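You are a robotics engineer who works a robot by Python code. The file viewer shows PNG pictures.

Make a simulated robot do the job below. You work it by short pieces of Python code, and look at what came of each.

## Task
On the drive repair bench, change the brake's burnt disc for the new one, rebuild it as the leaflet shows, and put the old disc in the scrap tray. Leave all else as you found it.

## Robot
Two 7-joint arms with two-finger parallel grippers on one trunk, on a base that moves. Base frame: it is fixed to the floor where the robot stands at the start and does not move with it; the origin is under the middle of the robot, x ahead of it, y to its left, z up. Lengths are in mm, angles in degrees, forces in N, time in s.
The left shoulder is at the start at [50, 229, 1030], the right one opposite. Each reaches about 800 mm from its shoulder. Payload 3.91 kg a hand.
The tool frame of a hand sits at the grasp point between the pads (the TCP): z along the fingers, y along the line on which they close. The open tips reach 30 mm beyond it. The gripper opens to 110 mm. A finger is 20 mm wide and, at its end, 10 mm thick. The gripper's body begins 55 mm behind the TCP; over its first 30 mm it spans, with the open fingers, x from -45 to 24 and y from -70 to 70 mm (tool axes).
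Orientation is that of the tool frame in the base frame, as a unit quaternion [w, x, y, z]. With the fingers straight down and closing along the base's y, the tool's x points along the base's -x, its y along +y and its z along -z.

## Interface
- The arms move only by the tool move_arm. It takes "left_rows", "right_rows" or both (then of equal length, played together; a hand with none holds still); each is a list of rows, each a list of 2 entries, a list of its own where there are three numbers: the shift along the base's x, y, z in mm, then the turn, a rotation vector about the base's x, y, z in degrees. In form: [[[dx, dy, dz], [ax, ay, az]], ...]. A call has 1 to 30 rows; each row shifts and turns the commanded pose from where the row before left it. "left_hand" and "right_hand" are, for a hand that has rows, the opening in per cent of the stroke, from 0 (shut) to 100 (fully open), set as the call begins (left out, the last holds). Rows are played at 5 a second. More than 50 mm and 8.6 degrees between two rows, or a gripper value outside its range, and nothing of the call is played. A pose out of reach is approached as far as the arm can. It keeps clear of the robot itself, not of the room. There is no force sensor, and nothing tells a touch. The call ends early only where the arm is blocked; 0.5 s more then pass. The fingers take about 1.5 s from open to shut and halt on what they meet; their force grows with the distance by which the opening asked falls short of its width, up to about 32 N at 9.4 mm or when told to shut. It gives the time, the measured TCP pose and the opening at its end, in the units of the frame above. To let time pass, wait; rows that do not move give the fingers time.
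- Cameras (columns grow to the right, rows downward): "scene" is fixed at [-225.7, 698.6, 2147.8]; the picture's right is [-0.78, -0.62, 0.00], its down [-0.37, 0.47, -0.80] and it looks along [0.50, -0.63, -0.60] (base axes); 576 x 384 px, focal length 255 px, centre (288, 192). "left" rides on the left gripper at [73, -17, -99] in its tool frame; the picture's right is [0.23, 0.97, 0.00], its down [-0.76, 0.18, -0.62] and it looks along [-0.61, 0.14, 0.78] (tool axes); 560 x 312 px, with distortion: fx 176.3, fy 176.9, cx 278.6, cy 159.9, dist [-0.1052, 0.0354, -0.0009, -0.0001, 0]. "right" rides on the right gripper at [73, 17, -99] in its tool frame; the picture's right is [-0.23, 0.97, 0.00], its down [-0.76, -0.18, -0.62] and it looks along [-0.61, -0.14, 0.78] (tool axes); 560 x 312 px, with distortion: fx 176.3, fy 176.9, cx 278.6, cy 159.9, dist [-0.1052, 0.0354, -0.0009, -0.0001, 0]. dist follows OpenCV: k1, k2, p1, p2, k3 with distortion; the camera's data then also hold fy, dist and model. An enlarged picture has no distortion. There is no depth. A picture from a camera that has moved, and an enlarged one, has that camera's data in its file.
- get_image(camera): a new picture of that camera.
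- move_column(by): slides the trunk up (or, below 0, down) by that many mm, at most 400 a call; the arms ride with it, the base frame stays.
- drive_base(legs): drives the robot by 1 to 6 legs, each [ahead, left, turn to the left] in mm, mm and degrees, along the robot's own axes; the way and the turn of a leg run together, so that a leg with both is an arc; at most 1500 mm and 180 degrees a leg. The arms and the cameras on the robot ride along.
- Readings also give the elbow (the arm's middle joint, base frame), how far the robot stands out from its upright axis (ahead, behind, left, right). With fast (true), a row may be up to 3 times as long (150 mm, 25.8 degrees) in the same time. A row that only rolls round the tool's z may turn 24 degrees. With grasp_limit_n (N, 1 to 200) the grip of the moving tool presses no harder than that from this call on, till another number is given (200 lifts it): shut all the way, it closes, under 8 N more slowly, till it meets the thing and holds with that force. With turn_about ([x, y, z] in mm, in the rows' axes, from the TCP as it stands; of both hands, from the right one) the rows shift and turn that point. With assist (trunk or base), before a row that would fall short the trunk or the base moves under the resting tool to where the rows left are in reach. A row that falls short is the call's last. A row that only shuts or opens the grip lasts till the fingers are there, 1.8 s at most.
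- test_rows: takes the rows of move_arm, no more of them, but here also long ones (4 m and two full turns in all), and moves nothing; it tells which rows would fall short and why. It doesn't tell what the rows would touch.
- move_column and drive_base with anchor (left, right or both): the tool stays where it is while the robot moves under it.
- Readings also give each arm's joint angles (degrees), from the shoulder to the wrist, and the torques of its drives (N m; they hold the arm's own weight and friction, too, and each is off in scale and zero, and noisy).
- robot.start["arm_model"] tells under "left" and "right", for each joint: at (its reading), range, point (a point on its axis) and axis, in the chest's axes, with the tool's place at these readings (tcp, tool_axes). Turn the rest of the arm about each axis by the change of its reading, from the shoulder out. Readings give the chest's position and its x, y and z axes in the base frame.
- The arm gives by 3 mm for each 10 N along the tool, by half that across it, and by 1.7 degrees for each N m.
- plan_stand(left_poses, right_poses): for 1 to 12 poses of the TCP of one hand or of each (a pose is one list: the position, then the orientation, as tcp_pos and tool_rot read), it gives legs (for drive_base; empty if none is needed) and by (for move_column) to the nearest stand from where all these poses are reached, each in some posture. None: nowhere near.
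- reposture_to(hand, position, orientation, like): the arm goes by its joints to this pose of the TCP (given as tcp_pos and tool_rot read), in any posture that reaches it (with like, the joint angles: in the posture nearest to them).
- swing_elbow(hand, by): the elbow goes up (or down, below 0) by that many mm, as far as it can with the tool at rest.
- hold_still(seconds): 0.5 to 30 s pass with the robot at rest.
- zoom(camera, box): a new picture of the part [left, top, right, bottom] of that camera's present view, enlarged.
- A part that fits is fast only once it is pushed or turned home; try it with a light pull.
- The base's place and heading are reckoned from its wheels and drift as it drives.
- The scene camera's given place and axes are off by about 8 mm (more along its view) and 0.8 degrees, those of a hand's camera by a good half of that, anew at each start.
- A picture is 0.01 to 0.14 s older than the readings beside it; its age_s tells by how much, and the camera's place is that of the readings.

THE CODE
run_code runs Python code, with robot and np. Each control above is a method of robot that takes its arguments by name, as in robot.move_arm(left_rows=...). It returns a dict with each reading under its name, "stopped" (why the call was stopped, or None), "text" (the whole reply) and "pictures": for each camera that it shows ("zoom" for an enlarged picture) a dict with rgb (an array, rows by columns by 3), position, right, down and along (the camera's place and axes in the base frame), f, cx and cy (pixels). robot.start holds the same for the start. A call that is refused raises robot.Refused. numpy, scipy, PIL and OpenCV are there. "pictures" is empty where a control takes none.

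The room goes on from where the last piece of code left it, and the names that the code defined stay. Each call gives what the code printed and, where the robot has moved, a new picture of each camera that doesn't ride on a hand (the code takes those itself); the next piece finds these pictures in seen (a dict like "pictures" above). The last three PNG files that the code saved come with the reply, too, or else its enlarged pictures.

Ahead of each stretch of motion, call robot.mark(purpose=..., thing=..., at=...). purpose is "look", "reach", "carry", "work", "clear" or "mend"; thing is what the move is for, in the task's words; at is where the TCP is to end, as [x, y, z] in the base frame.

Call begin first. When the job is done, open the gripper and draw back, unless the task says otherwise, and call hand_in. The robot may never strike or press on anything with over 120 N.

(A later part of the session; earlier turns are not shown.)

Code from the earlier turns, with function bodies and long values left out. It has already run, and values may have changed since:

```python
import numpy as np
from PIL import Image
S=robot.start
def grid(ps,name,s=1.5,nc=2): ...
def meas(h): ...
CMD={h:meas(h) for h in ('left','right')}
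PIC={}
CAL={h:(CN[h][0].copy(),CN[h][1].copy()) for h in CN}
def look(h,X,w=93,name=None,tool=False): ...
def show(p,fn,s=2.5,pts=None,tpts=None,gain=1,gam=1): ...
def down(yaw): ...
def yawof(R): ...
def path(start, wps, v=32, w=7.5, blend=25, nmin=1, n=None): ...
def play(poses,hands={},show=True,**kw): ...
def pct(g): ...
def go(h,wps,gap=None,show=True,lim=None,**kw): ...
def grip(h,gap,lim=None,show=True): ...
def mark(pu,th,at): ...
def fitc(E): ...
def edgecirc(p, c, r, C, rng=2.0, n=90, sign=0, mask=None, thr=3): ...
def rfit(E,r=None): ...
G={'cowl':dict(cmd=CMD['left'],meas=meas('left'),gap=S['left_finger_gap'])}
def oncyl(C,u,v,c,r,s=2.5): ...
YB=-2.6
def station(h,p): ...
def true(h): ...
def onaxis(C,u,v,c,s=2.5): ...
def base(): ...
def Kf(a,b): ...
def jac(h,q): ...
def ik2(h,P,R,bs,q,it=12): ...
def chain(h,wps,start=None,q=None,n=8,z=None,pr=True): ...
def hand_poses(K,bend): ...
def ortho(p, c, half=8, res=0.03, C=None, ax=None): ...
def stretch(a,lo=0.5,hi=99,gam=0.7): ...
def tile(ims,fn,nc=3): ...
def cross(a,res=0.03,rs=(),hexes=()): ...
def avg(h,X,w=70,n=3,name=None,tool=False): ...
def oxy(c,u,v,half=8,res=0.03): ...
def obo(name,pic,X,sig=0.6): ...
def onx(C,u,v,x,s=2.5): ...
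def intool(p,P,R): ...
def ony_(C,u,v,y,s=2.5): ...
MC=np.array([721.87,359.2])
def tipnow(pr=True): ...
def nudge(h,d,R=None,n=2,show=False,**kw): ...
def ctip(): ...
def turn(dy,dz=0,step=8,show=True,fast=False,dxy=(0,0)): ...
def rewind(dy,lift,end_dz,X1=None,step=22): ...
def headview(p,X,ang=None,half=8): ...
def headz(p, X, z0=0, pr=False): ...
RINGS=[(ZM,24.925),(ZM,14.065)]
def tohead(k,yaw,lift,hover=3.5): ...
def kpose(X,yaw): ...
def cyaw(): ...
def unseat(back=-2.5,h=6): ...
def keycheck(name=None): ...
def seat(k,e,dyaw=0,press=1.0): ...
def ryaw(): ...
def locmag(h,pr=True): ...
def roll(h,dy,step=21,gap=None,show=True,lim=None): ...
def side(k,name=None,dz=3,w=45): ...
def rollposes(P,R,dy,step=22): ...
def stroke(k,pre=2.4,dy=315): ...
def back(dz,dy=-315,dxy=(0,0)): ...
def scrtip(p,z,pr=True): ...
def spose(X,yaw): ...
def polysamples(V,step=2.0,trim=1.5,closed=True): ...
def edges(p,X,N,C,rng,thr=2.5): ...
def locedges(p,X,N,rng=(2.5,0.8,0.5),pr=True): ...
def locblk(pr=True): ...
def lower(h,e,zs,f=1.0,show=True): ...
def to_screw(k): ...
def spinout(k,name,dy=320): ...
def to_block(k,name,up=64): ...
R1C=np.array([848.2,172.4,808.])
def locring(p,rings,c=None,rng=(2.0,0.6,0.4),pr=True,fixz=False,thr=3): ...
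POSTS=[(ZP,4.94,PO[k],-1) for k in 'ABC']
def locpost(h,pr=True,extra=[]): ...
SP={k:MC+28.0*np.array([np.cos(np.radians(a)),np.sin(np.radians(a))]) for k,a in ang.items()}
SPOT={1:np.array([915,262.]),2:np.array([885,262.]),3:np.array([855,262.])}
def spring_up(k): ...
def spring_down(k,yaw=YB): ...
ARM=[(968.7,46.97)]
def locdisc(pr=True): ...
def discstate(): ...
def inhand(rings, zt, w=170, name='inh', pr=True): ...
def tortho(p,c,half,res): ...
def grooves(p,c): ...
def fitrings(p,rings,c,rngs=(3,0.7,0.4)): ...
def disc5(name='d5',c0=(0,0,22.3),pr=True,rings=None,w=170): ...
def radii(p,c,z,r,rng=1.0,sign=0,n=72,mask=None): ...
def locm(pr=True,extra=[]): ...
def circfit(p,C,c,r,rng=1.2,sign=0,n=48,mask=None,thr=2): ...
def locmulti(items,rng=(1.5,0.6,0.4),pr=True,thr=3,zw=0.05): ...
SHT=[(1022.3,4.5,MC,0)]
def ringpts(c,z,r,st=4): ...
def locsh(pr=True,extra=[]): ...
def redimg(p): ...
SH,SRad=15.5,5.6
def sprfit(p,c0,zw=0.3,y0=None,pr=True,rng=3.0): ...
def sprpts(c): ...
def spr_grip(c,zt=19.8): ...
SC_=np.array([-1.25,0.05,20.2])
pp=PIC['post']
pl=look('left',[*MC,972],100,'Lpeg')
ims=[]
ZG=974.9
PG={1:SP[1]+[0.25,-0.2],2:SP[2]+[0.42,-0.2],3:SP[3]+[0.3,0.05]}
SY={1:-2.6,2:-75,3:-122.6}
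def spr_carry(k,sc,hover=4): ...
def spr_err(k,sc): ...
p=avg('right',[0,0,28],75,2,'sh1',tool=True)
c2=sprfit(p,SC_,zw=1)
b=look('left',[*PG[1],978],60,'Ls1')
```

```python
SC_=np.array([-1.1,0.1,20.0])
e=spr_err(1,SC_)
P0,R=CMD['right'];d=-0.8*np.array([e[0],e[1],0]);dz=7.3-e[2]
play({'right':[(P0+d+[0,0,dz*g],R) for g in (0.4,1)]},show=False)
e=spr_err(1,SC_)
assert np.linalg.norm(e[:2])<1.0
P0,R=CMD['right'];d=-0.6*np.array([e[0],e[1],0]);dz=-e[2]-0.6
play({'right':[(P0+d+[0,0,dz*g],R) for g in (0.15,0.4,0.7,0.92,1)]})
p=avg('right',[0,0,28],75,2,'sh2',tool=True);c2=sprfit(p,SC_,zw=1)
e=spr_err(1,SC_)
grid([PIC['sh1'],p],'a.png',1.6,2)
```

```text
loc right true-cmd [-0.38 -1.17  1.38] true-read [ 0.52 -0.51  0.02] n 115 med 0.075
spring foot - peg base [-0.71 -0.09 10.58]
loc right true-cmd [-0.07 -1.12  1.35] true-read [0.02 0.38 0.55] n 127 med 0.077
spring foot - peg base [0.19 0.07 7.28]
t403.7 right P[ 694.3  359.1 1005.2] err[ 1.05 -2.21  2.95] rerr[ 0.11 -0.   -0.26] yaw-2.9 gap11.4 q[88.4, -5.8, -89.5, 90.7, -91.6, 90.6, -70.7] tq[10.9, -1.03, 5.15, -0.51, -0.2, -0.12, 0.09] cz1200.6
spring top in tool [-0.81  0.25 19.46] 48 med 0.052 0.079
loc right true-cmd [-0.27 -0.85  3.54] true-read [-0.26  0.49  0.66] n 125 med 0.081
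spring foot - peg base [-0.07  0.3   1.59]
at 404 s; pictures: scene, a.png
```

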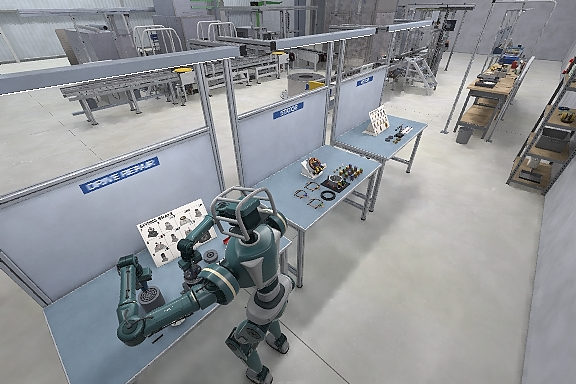

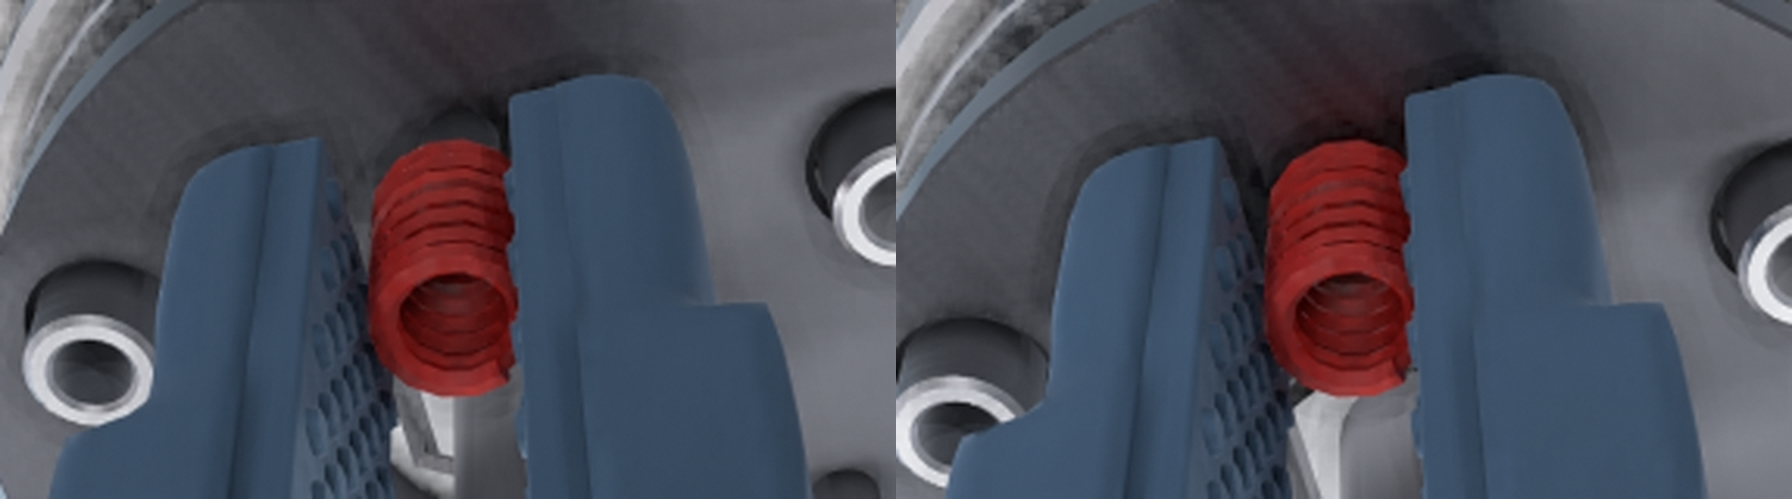

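```python
for nm,ref in (('sp1_grip',SP[1]),('sh2',PG[1])):
    p=PIC[nm];Pb,Rb=locmulti([(p,POSTS[1:]+[(968.7,46.97,MC,0)])],rng=(1.0,0.6,0.4))
    zt=Pb[2]-968.7-SH
    c=sprfit(p,[0,0,zt],zw=30);print(nm,Pb,'top-peg',Pb+Rb@c-[*ref,0])
b=look('left',[*PG[1],974],60,'Ls1');show(b,'b.png',2,gain=1.3)
```

```text
loc right true-cmd [-1.12 -0.59  1.45] true-read [-0.48 -0.35  0.88] n 90 med 0.046
spring top in tool [-0.62  0.02 19.15] 51 med -0.151 0.151
sp1_grip [ 693.7   359.82 1003.35] top-peg [  0.47  -0.72 984.2 ]
loc right true-cmd [-0.32 -0.8   3.55] true-read [-0.3   0.53  0.67] n 49 med 0.086
spring top in tool [-2.03 -0.25 21.6 ] 46 med 0.088 0.131
sh2 [ 692.93  360.5  1005.8 ] top-peg [  0.79  -0.08 984.2 ]
at 404 s; pictures: b.png
```

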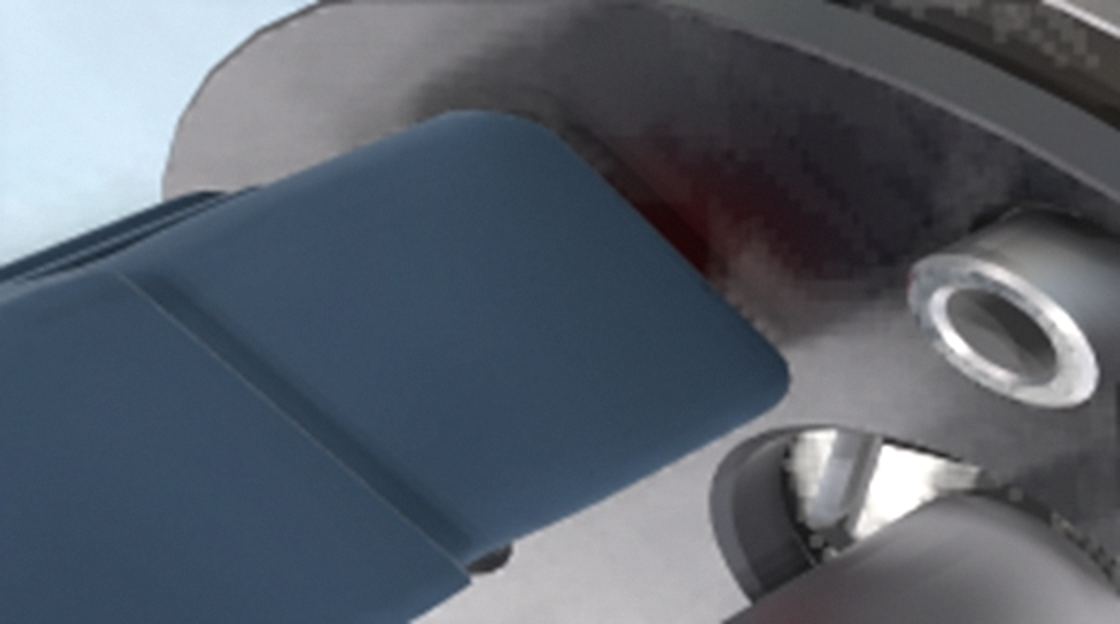

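```python
P0,R=CMD['right']
mark('work','spring',P0+[0,0,-1.8])
play({'right':[(P0+[0,0,z],R) for z in (-0.9,-1.8)]})
p=avg('right',[0,0,28],75,2,'sh3',tool=True);c2=sprfit(p,SC_,zw=1)
e=spr_err(1,SC_)
```

```text
t404.2 right P[ 694.3  359.1 1005.1] err[ 1.05 -2.21  4.65] rerr[ 0.23 -0.01 -0.15] yaw-2.7 gap11.5 q[88.4, -5.8, -89.5, 90.7, -91.6, 90.5, -70.7] tq[10.57, -1.13, 4.63, -0.25, -0.17, -0.1, 0.1] cz1200.6
spring top in tool [-0.79  0.25 19.35] 48 med 0.045 0.078
loc right true-cmd [-0.23 -0.91  5.22] true-read [-0.24  0.38  0.69] n 129 med 0.089
spring foot - peg base [-0.02  0.29  1.46]
at 404 s; pictures: scene, 1034_zoom.png, 1035_zoom.png, 1037_zoom.png
```

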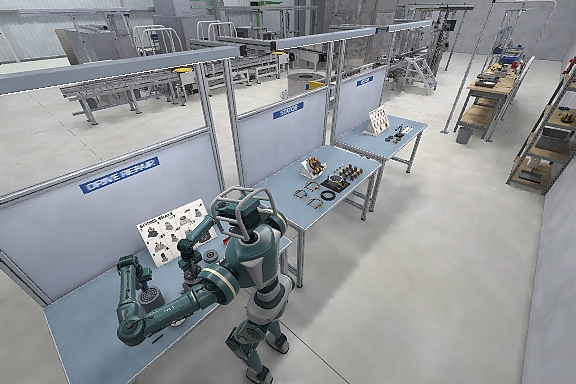

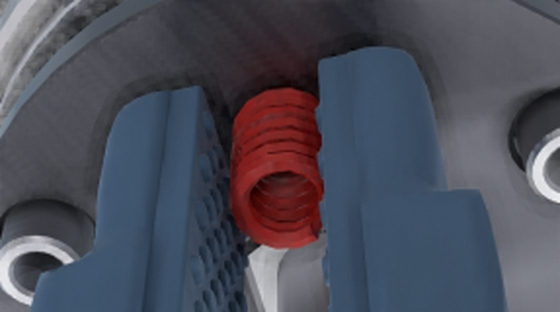

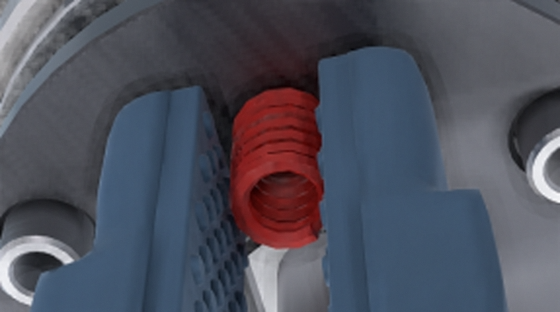

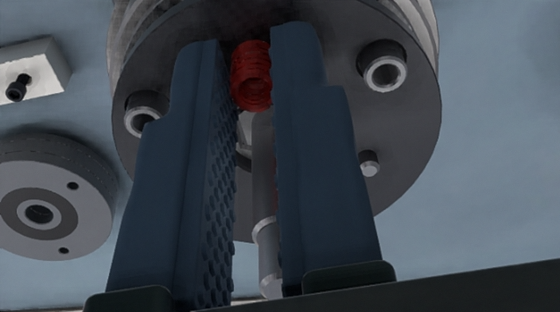

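```python
def spr_leave(ease):
    P0,R=CMD['right'];mark('clear','spring',P0+[0,0,62])
    play({'right':[(P0+[0,0,ease],R)]},show=False)
    P0,R=CMD['right']
    return [(P0,R),(P0,R)]
def spr_next(X,yaw,ease=3.0):
    ps=spr_leave(ease);P0,R=CMD['right'];y0=yawof(R)
    mark('reach','spring',[*X,837])
    ps+=path((P0,R),[(P0+[0,0,14],R,8),(P0+[0,0,62],R,26),([800,290,1052],down((y0+yaw)/2)),([X[0]-4,X[1],940],down(yaw)),([*X,868],down(yaw)),([*X,856],down(yaw),14)],v=36,blend=12)
    play({'right':ps},{'right':pct(21)})
    p=look('right',[0,0,44],93,'s3',tool=True);P,R=meas('right')
    c=sprfit(p,[0,0,P[2]-816.2],zw=3);return p,c
p,c=spr_next(SPOT[2]+[-0.5,0],-20)
show(p,'a.png',2,tpts=sprpts(c),gain=1.5)
pl=look('left',[*MC,975],100,'Lpeg');locmulti([(pl,POSTS+SHT+[(968.7,47,MC,0)])],rng=(1.2,0.7,0.4))
b=look('left',[*PG[1],976],50,'Ls1')
show(b,'b.png',2,pts=ringpts(PG[1],968.7,5.6,20)+ringpts(PG[1],984.2,5.6,20))
show(PIC['Larm2'],'c.png',2,pts=sum([ringpts(SP[k],968.7,5.6,20)+ringpts(SP[k],984.2,5.6,20) for k in SP],[]))
```

```text
t408.7 right P[885.6 261.  857.9] err[ 1.1 -1.   1.9] rerr[ 0.09 -0.13 -0.15] yaw-20.1 gap21.3 q[75.1, 7.6, -95.6, 65.4, -100.7, 77.1, -90.0] tq[15.25, -2.38, 5.32, 0.66, -0.17, -0.06, 0.06] cz1200.5
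spring top in tool [ 0.97 -0.39 41.71] 52 med -0.039 0.104
loc left true-cmd [ 1.1   0.9  -0.13] true-read [ 0.32 -0.17  0.12] n 229 med 0.065
at 409 s; pictures: scene, a.png, b.png, c.png
```

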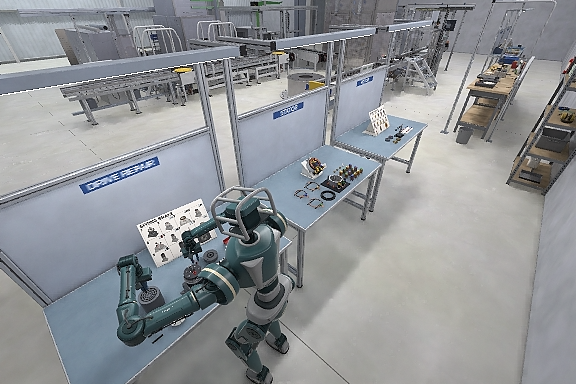

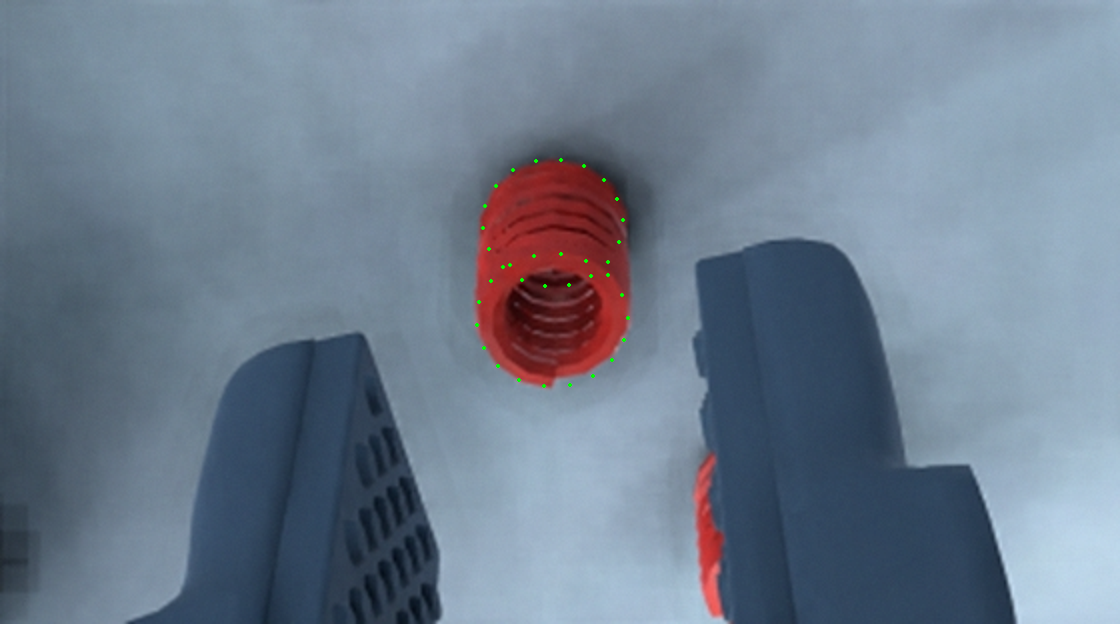

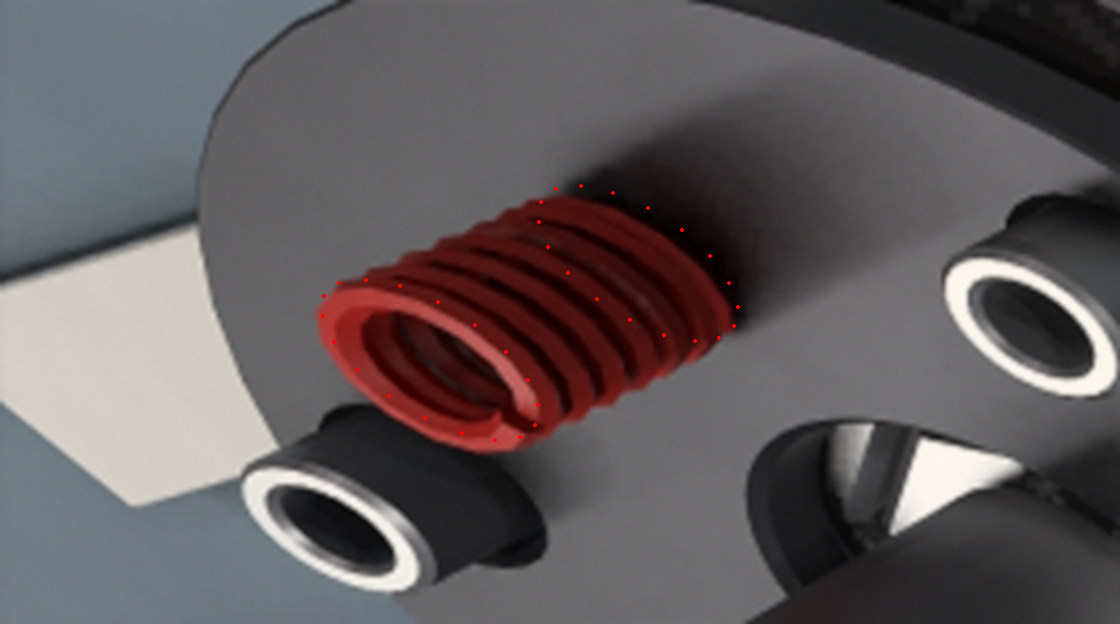

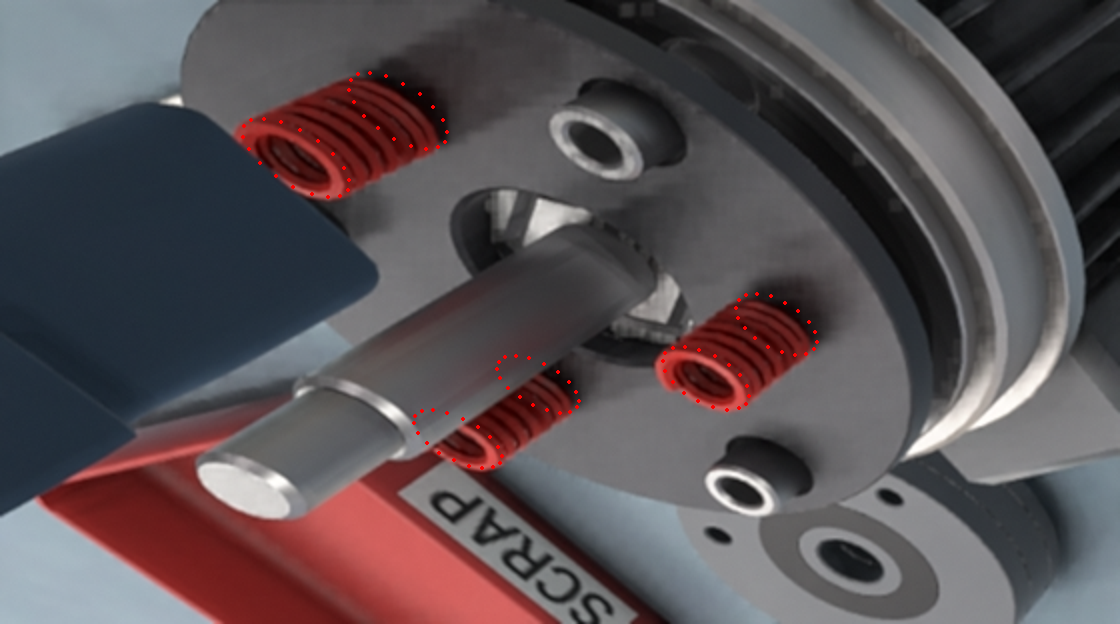

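```python
p,c1,c2=spr_grip(c,zt=20.3)
zt=(meas('right')[0][2]+true('right')[0][2])/2-816.1
sc=sprfit(p,[0,0,zt],zw=3);print(zt)
assert 10.5<S['right_finger_gap']<12.2
spr_carry(2,sc)
p2=avg('right',[0,0,28],75,2,'sh1',tool=True);sc2=sprfit(p2,sc,zw=3)
e=spr_err(2,sc2)
b=look('left',[*PG[2],978],60,'Ls1')
show(PIC['post'],'a.png',2,gain=1.5,pts=sum([ringpts(r_[2],976.45,4.94,20) for r_ in POSTS],[])+ringpts(PG[2],968.7,3.15,20)+ringpts(MC,968.7,47));grid([p,p2,b],'b.png',1.2,3)
```

```text
t410.9 right P[884.2 261.6 835.4] err[ 0.54 -0.38  0.81] rerr[ 0.09 -0.13 -0.04] yaw-20.0 gap11.1 q[73.0, 6.5, -96.5, 62.9, -101.7, 75.0, -90.9] tq[15.45, -2.11, 5.4, 0.39, -0.05, 0.02, 0.09] cz1200.5
spring top in tool [-2.16 -0.46 21.91] 50 med -0.038 0.124
spring top in tool [-1.62 -0.24 20.97] 49 med -0.038 0.106
spring top in tool [-0.72  0.07 19.32] 44 med -0.031 0.061
19.311343380596327
t414.6 right P[ 734.9  334.8 1013.1] err[ 0.08 -1.02  0.58] rerr[ 0.04 -0.32  0.11] yaw-74.9 gap11.1 q[89.0, 0.0, -88.6, 90.4, -91.2, 91.4, -4.6] tq[13.2, -0.33, 6.41, 0.17, -0.15, -0.03, 0.09] cz1200.5
spring top in tool [-0.74  0.1  19.32] 40 med 0.011 0.027
loc right true-cmd [-0.82  0.07  0.83] true-read [-0.68  0.49  0.39] n 152 med 0.098
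spring foot - peg base [-0.76  1.11  9.83]
at 415 s; pictures: scene, a.png
```

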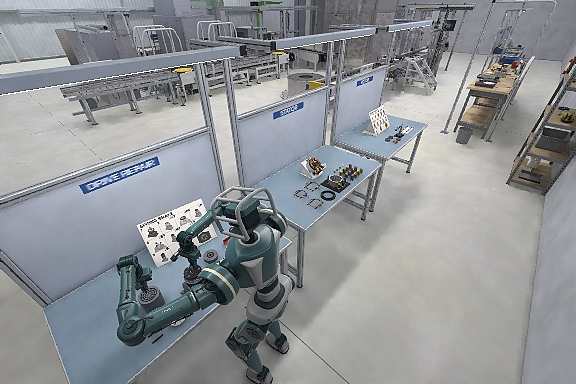

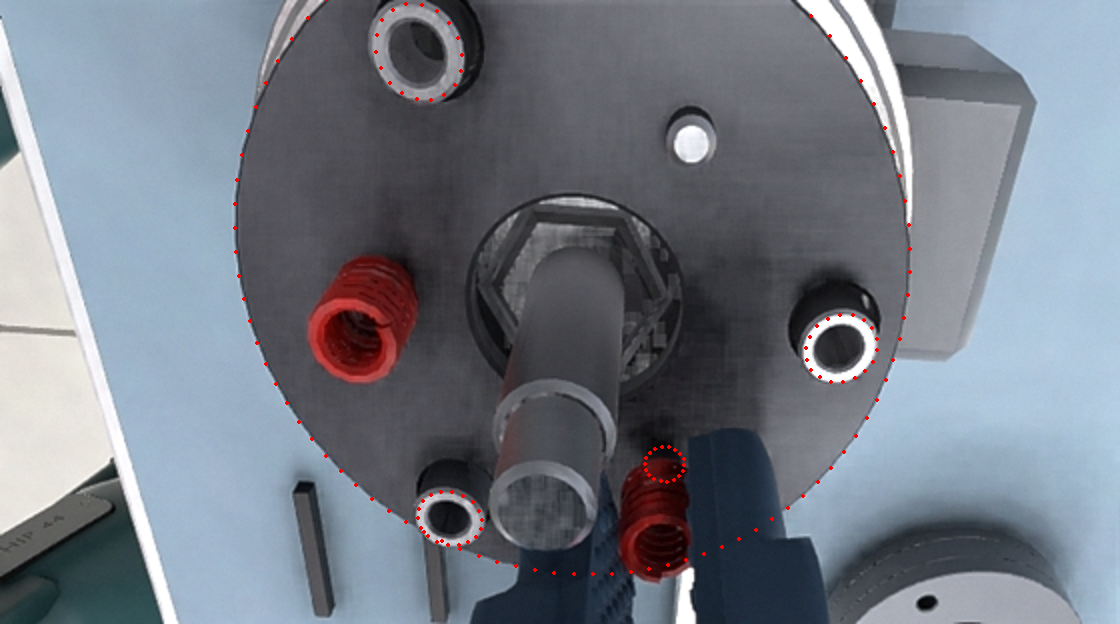

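```python
def along_ray(sc,dz):
    o=CAL['right'][0];v=sc+[0,0,SH/2]-o;return sc+v/v[2]*dz
def spr_seat(k,sc,e):
    P0,R=CMD['right'];d=-0.75*np.array([e[0],e[1],0]);dz=7.6-e[2]
    mark('work','spring',P0+d+[0,0,-e[2]])
    play({'right':[(P0+d+[0,0,dz*g],R) for g in (0.4,1)]},show=False)
    e=spr_err(k,sc)
    assert np.linalg.norm(e[:2])<1.0
    P0,R=CMD['right'];d=-0.6*np.array([e[0],e[1],0]);dz=-e[2]-1.3
    play({'right':[(P0+d+[0,0,dz*g],R) for g in (0.12,0.35,0.65,0.9,1)]})
    p=avg('right',[0,0,28],75,2,'sh2',tool=True);c2=sprfit(p,sc,zw=3)
    return spr_err(k,sc)
sc=along_ray(sc2,0.6);print(sc)
e=spr_err(2,sc)
e=spr_seat(2,sc,e)
grid([PIC['sh1'],PIC['sh2']],'a.png',1.6,2)
```

```text
[-1.12  0.01 19.92]
loc right true-cmd [-0.8   0.06  0.82] true-read [-0.66  0.48  0.38] n 141 med 0.092
spring foot - peg base [-0.72  0.7   9.22]
loc right true-cmd [-0.54 -0.3   1.69] true-read [-1.09 -0.21  0.68] n 136 med 0.077
spring foot - peg base [ 0.08 -0.19  8.46]
t416.3 right P[ 735.8  333.8 1004.2] err[ 0.49 -1.61  3.07] rerr[ 0.13 -0.39  0.11] yaw-74.9 gap11.2 q[88.3, 0.1, -89.3, 90.4, -92.0, 90.7, -4.7] tq[12.09, -1.76, 5.49, -0.29, -0.04, -0.19, 0.16] cz1200.6
spring top in tool [-1.13 -0.14 19.93] 46 med -0.028 0.098
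loc right true-cmd [-0.56 -0.36  3.61] true-read [-0.88 -0.04  0.76] n 149 med 0.111
spring foot - peg base [ 0.04 -0.11  0.63]
at 416 s; pictures: scene, a.png
```

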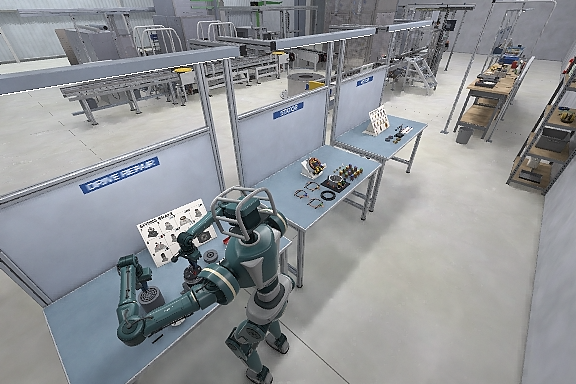

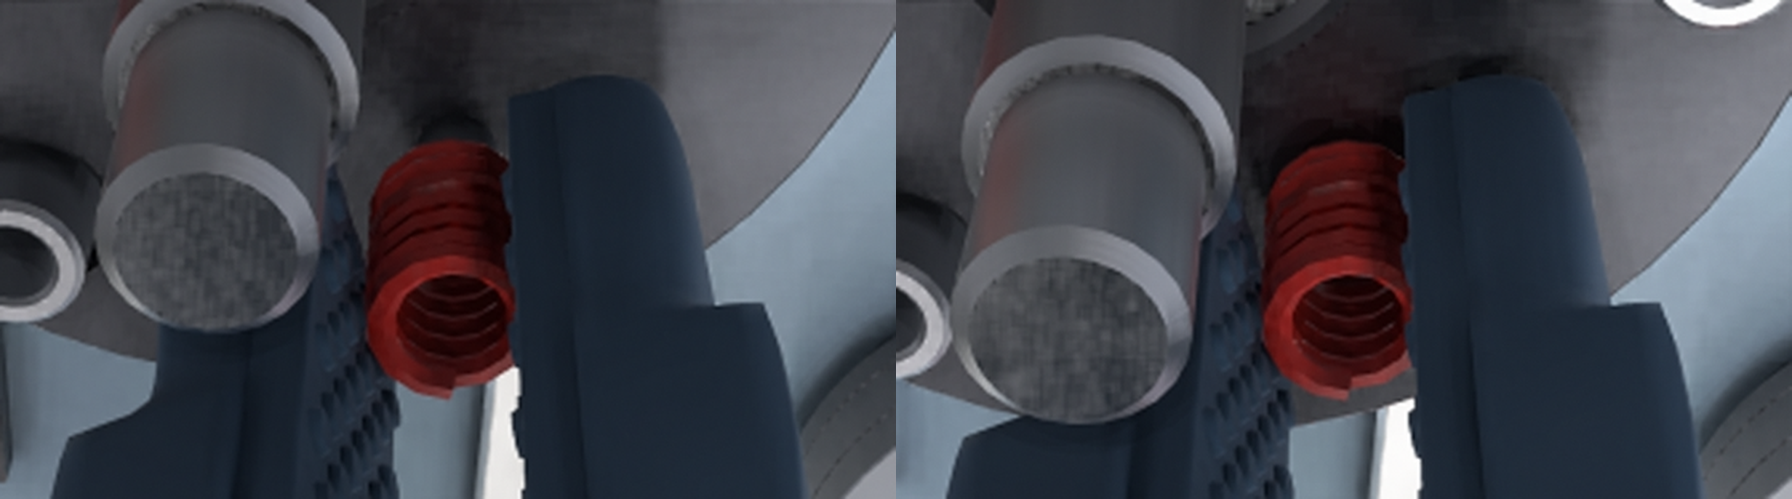

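```python
p,c=spr_next(SPOT[1]+[-0.5,0.5],-95,ease=1.6)
show(p,'a.png',2,tpts=sprpts(c),gain=1.5)
pl=look('left',[*MC,975],100,'Lpeg');locmulti([(pl,POSTS+SHT+[(968.7,47,MC,0)])],rng=(1.2,0.7,0.4))
show(pl,'b.png',2,pts=sum([ringpts(PG[k],968.7,5.6,20)+ringpts(PG[k],984.2,5.6,20) for k in (1,2)],[]))
```

```text
t420.7 right P[914.  263.  857.8] err[-0.5  0.5  1.8] rerr[ 0.    0.   -0.19] yaw-95.2 gap21.1 q[75.1, 4.1, -94.7, 54.9, -99.0, 77.0, -22.3] tq[16.46, -1.49, 5.08, 0.51, -0.13, -0.09, 0.14] cz1200.5
spring top in tool [-0.29  1.31 41.6 ] 51 med 0.003 0.061
loc left true-cmd [ 1.1   0.83 -0.15] true-read [ 0.33 -0.24  0.1 ] n 231 med 0.077
at 421 s; pictures: scene, a.png, b.png
```

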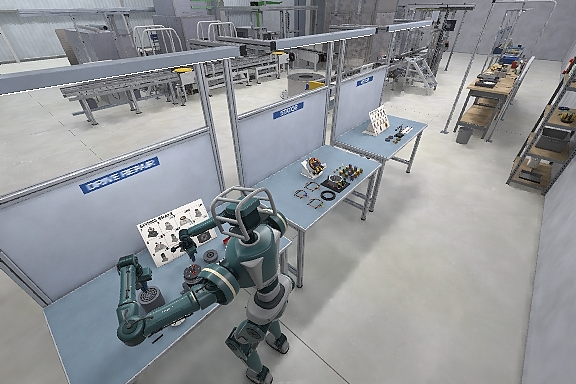

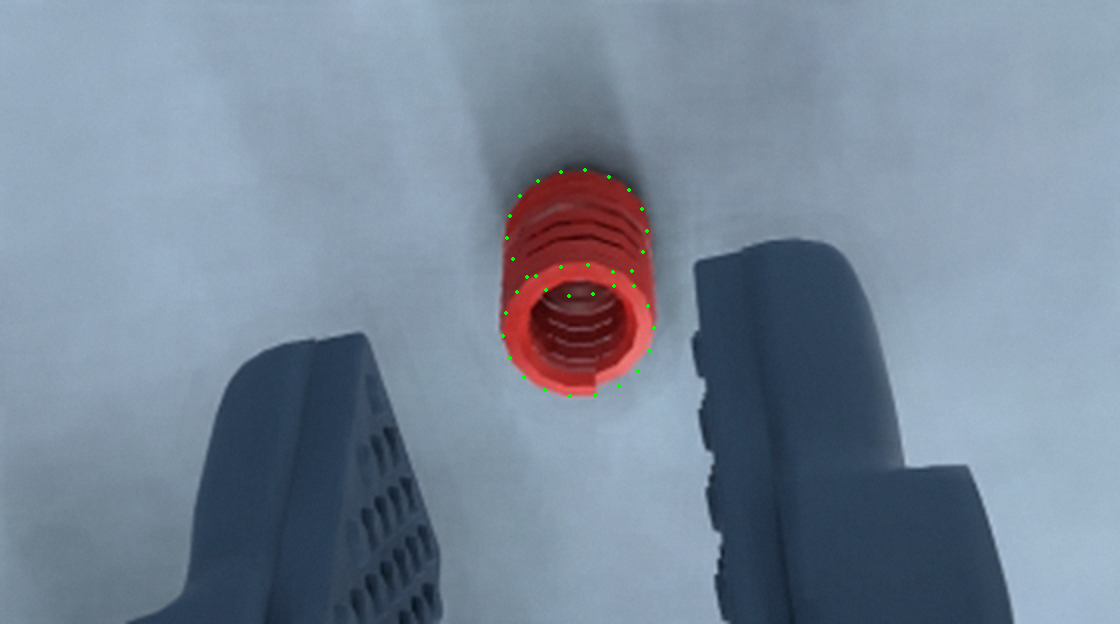

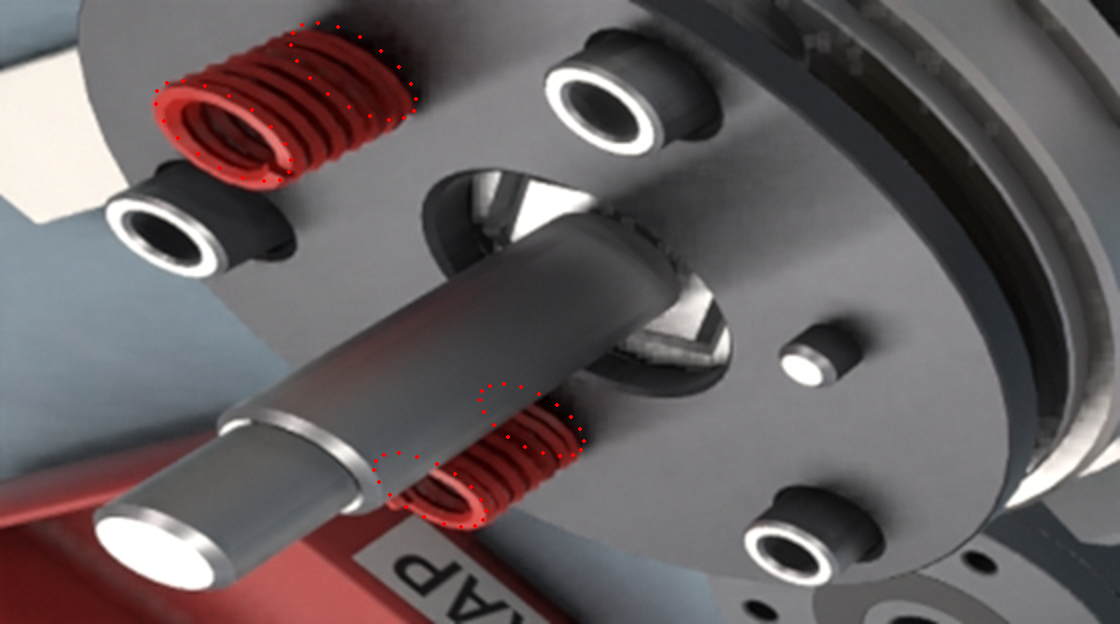

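```python
p,c1,c2=spr_grip(c,zt=20.3)
zt=(meas('right')[0][2]+true('right')[0][2])/2-815.6
sc=sprfit(p,[0,0,zt],zw=3);print(zt)
assert 10.5<S['right_finger_gap']<12.2
spr_carry(3,sc)
p2=avg('right',[0,0,28],75,2,'sh1',tool=True);sc2=sprfit(p2,sc,zw=3)
e=spr_err(3,sc2)
show(PIC['post'],'a.png',2,gain=1.5,pts=sum([ringpts(r_[2],976.45,4.94,20) for r_ in POSTS],[])+ringpts(PG[3],968.7,3.15,20)+ringpts(MC,968.7,47));grid([p,p2],'b.png',1.5,2)
```

```text
t423.0 right P[915.6 262.6 835.4] err[0.08 0.43 0.7 ] rerr[ 0.    0.   -0.19] yaw-95.2 gap11.0 q[73.0, 2.8, -95.4, 51.6, -99.6, 74.8, -23.9] tq[16.14, -2.29, 4.67, 0.5, -0.11, 0.0, 0.08] cz1200.5
spring top in tool [-0.66 -0.01 20.02] 50 med -0.01 0.094
spring top in tool [-0.57  0.04 19.81] 46 med 0.005 0.069
spring top in tool [-0.73 -0.01 20.09] 47 med 0.016 0.077
20.10166500821026
t426.7 right P[ 738.6  383.8 1014.4] err[ 1.04 -0.65  1.11] rerr[-0.06  0.1   0.09] yaw-122.5 gap11.0 q[88.7, -9.1, -88.0, 77.5, -91.6, 91.9, 39.3] tq[13.55, -0.29, 6.16, 0.3, -0.13, -0.09, 0.11] cz1201.7
spring top in tool [-0.55 -0.07 20.09] 53 med 0.004 0.14
loc right true-cmd [-0.03 -0.27  1.87] true-read [-1.1   0.4   0.75] n 117 med 0.089
spring foot - peg base [-0.17  0.85 10.87]
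at 427 s; pictures: scene, a.png, b.png
```

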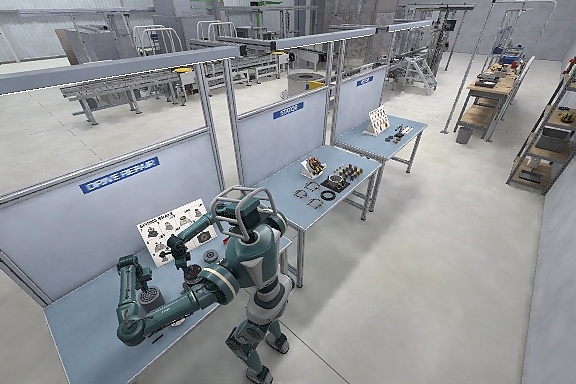

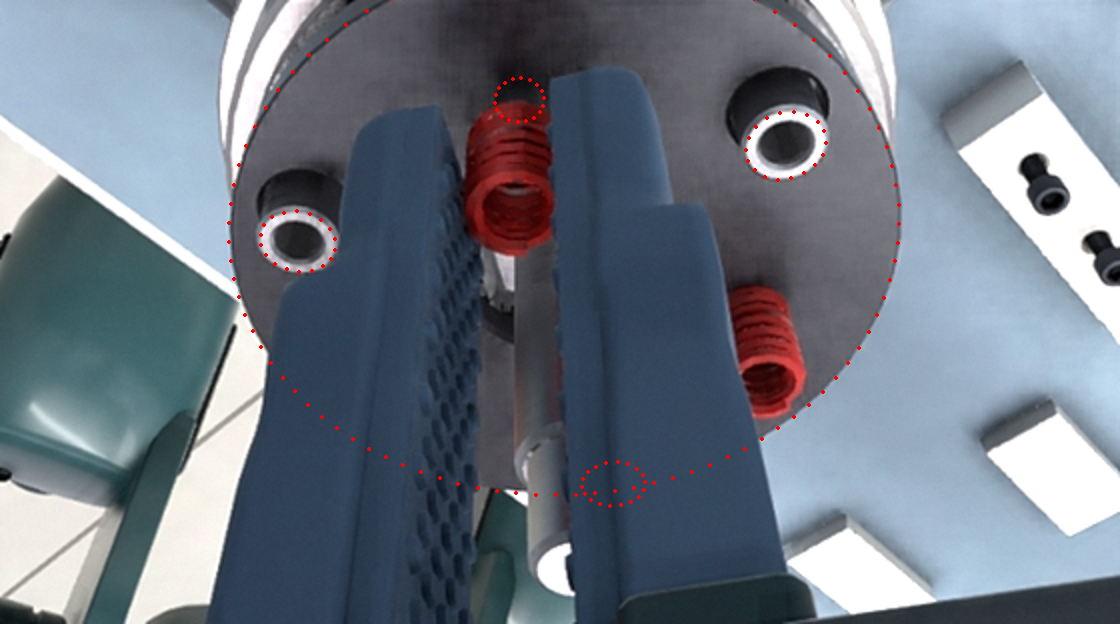

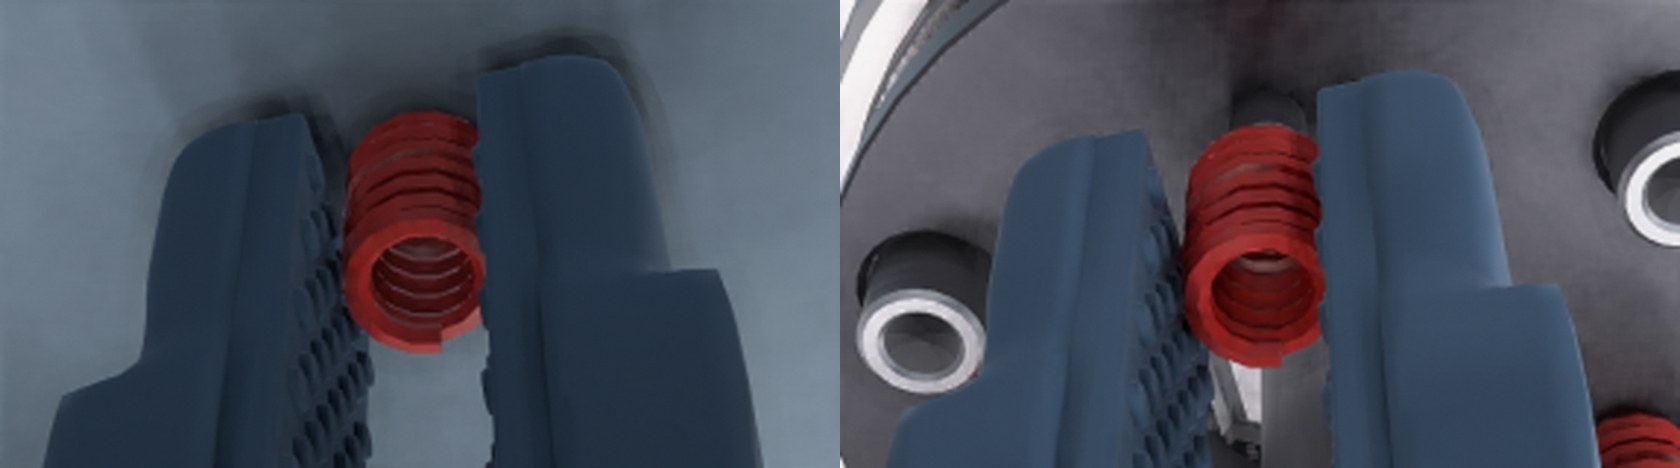

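```python
sc=np.array([-0.7,0,20.2])
e=spr_seat(3,sc,e*[1,0.9,1])
print({k:(G[k] if k.startswith('mag') else '') for k in G}, R1C)
grid([PIC['sh1'],PIC['sh2'],PIC['mag_grip'],PIC['mag_left']],'a.png',1.6,2)
```

```text
loc right true-cmd [ 0.11 -0.24  1.8 ] true-read [-1.57 -1.02  1.47] n 108 med 0.086
spring foot - peg base [0.07 0.17 7.42]
t428.6 right P[ 737.3  382.3 1005.7] err[-0.35 -1.47  4.4 ] rerr[-0.06  0.1   0.09] yaw-122.5 gap11.2 q[87.8, -9.1, -88.9, 77.5, -92.3, 91.0, 39.3] tq[10.91, -1.39, 4.44, -0.88, -0.42, -0.45, 0.05] cz1201.9
spring top in tool [-0.62 -0.09 20.2 ] 51 med -0.009 0.151
loc right true-cmd [-0.6  -0.2   4.08] true-read [-0.25  0.24  0.11] n 106 med 0.064
spring foot - peg base [-0.67  0.13  0.98]
{'cowl': '', 'cowl_rest': '', 'fan': '', 'fan_rest': '', 'key': '', 'ho': '', 'mag': {'cmd': (array([ 721.65,  359.4 , 1003.18]), array([[-1.  ,  0.05, -0.  ],
       [ 0.05,  1.  , -0.  ],
       [ 0.  , -0.  , -1.  ]])), 'true': (array([ 721.06,  359.2 , 1005.47]), array([[-1.  ,  0.04, -0.  ],
       [ 0.04,  1.  , -0.  ],
       [ 0.  , -0.  , -1.  ]]))}, 'mag_rest': {'cmd': (array([848.2, 172.4, 841. ]), array([[-1.  ,  0.05, -0.  ],
       [ 0.05,  1.  , -0.  ],
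       [ 0.  , -0.  , -1.  ]]))}, 'arm': '', 'arm_rest': '', 'disc': '', 'old_rest': '', 'old_c': '', 'disc_home': ''} [848.2 172.4 808. ]
at 429 s; pictures: scene, a.png
```

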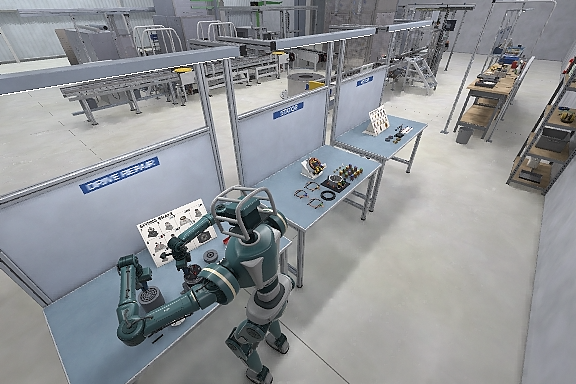

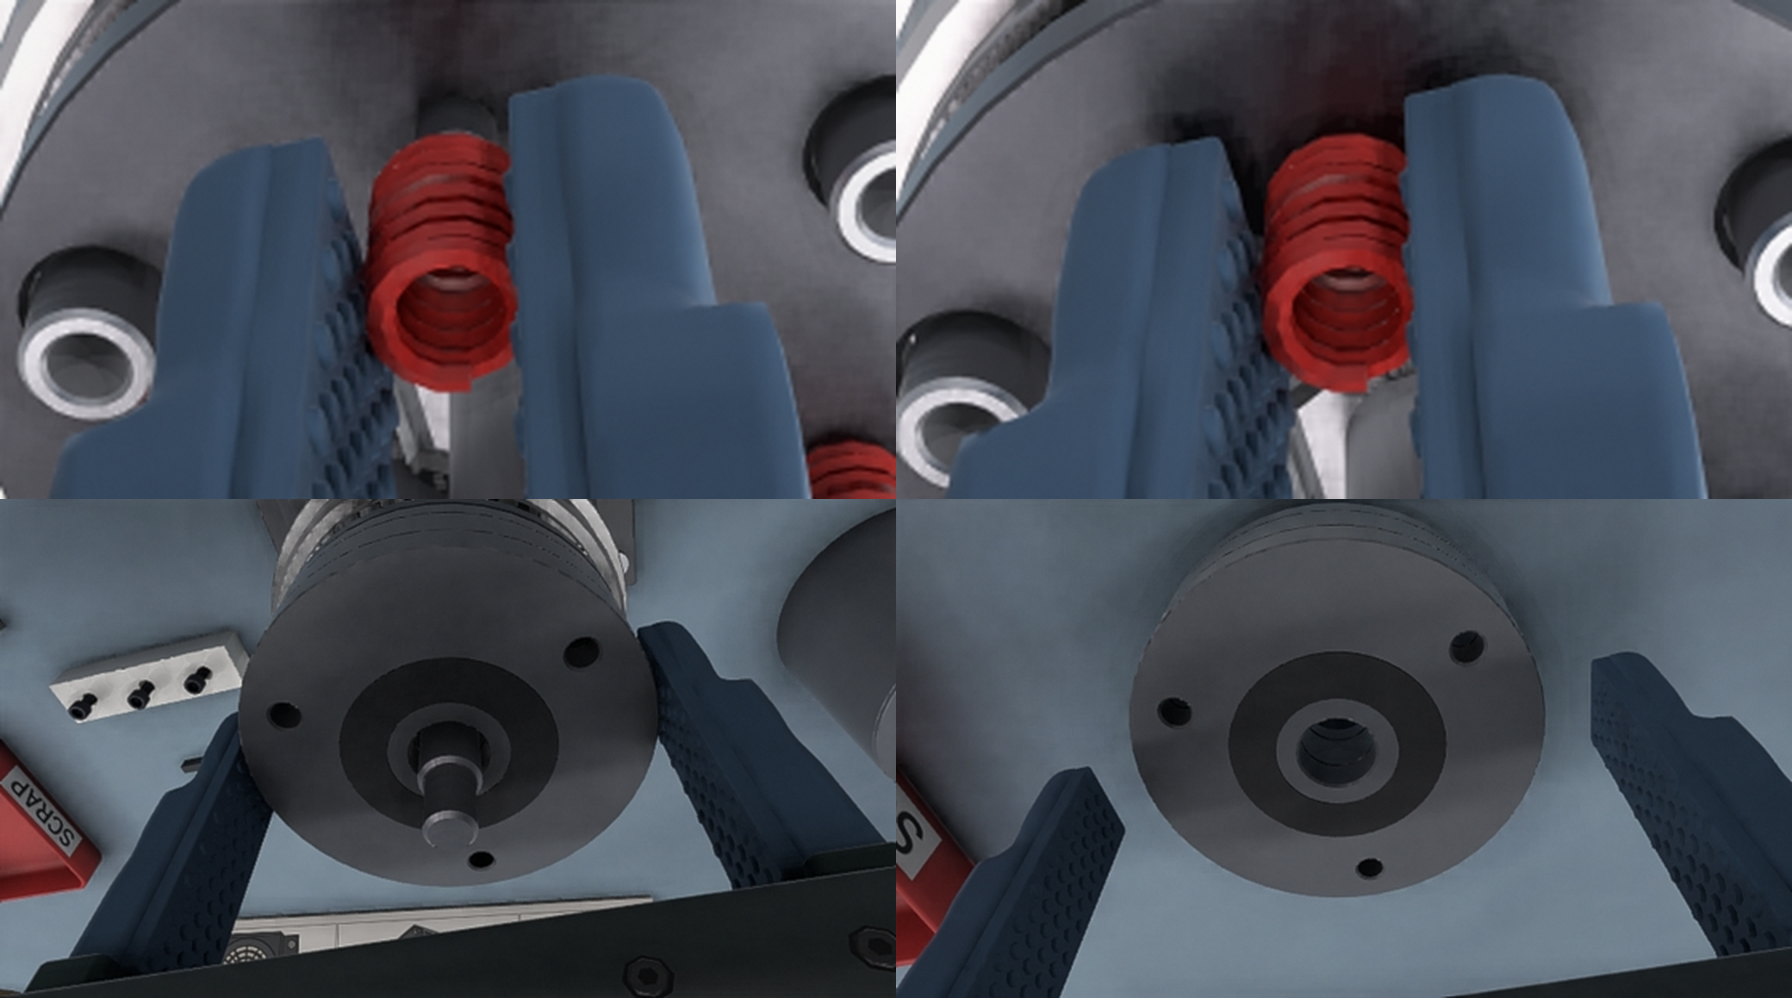

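```python
ps=spr_leave(2.0);P0,R=CMD['right']
play({'right':ps+[(P0+[0,0,z],R) for z in (5,16)]},{'right':pct(21)},show=False)
MR=G['mag_rest']['cmd'][0].copy();print(RINGS)
mark('reach','magnet body',MR)
P0,R=CMD['right']
go('right',[(P0+[0,0,50],R,26),([790,300,1064],down(-85)),([840,200,985],down(-25)),([MR[0],MR[1],915],down(YB)),([MR[0],MR[1],872],down(YB),22)],gap=110,lim=200,v=36,w=8.2,blend=12)
MRG=[(0,r_[1],0) for r_ in RINGS if len(r_)==2 or np.allclose(r_[2][:2],MC)]
print(MRG)
c=inhand(MRG,38,w=230,name='mg_pre')
pl=look('left',[*MC,975],100,'Lpeg');locmulti([(pl,POSTS+SHT+[(968.7,47,MC,0)])],rng=(1.2,0.7,0.4))
show(pl,'b.png',2,pts=sum([ringpts(PG[k],968.7,5.6,20)+ringpts(PG[k],984.2,5.6,20) for k in (1,2,3)],[]))
show(PIC['mg_pre'],'a.png',2,gain=1.5)
```

```text
[(996.6, 24.925), (996.6, 14.065)]
t435.0 right P[849.4 170.6 871.6] err[ 1.2 -1.8 -0.4] rerr[-0.11  0.23 -0.15] yaw-2.7 gap109.6 q[75.2, 26.5, -95.4, 90.7, -103.4, 78.5, -100.8] tq[14.0, -0.24, 6.51, 1.39, -0.15, -0.01, 0.16] cz1201.7
[(0, 24.925, 0), (0, 14.065, 0)]
in hand [-1.34 -1.03 37.43] 238 0.04
loc left true-cmd [ 1.15  0.78 -0.3 ] true-read [ 0.38 -0.29 -0.05] n 230 med 0.079
at 435 s; pictures: scene, b.png, a.png
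```

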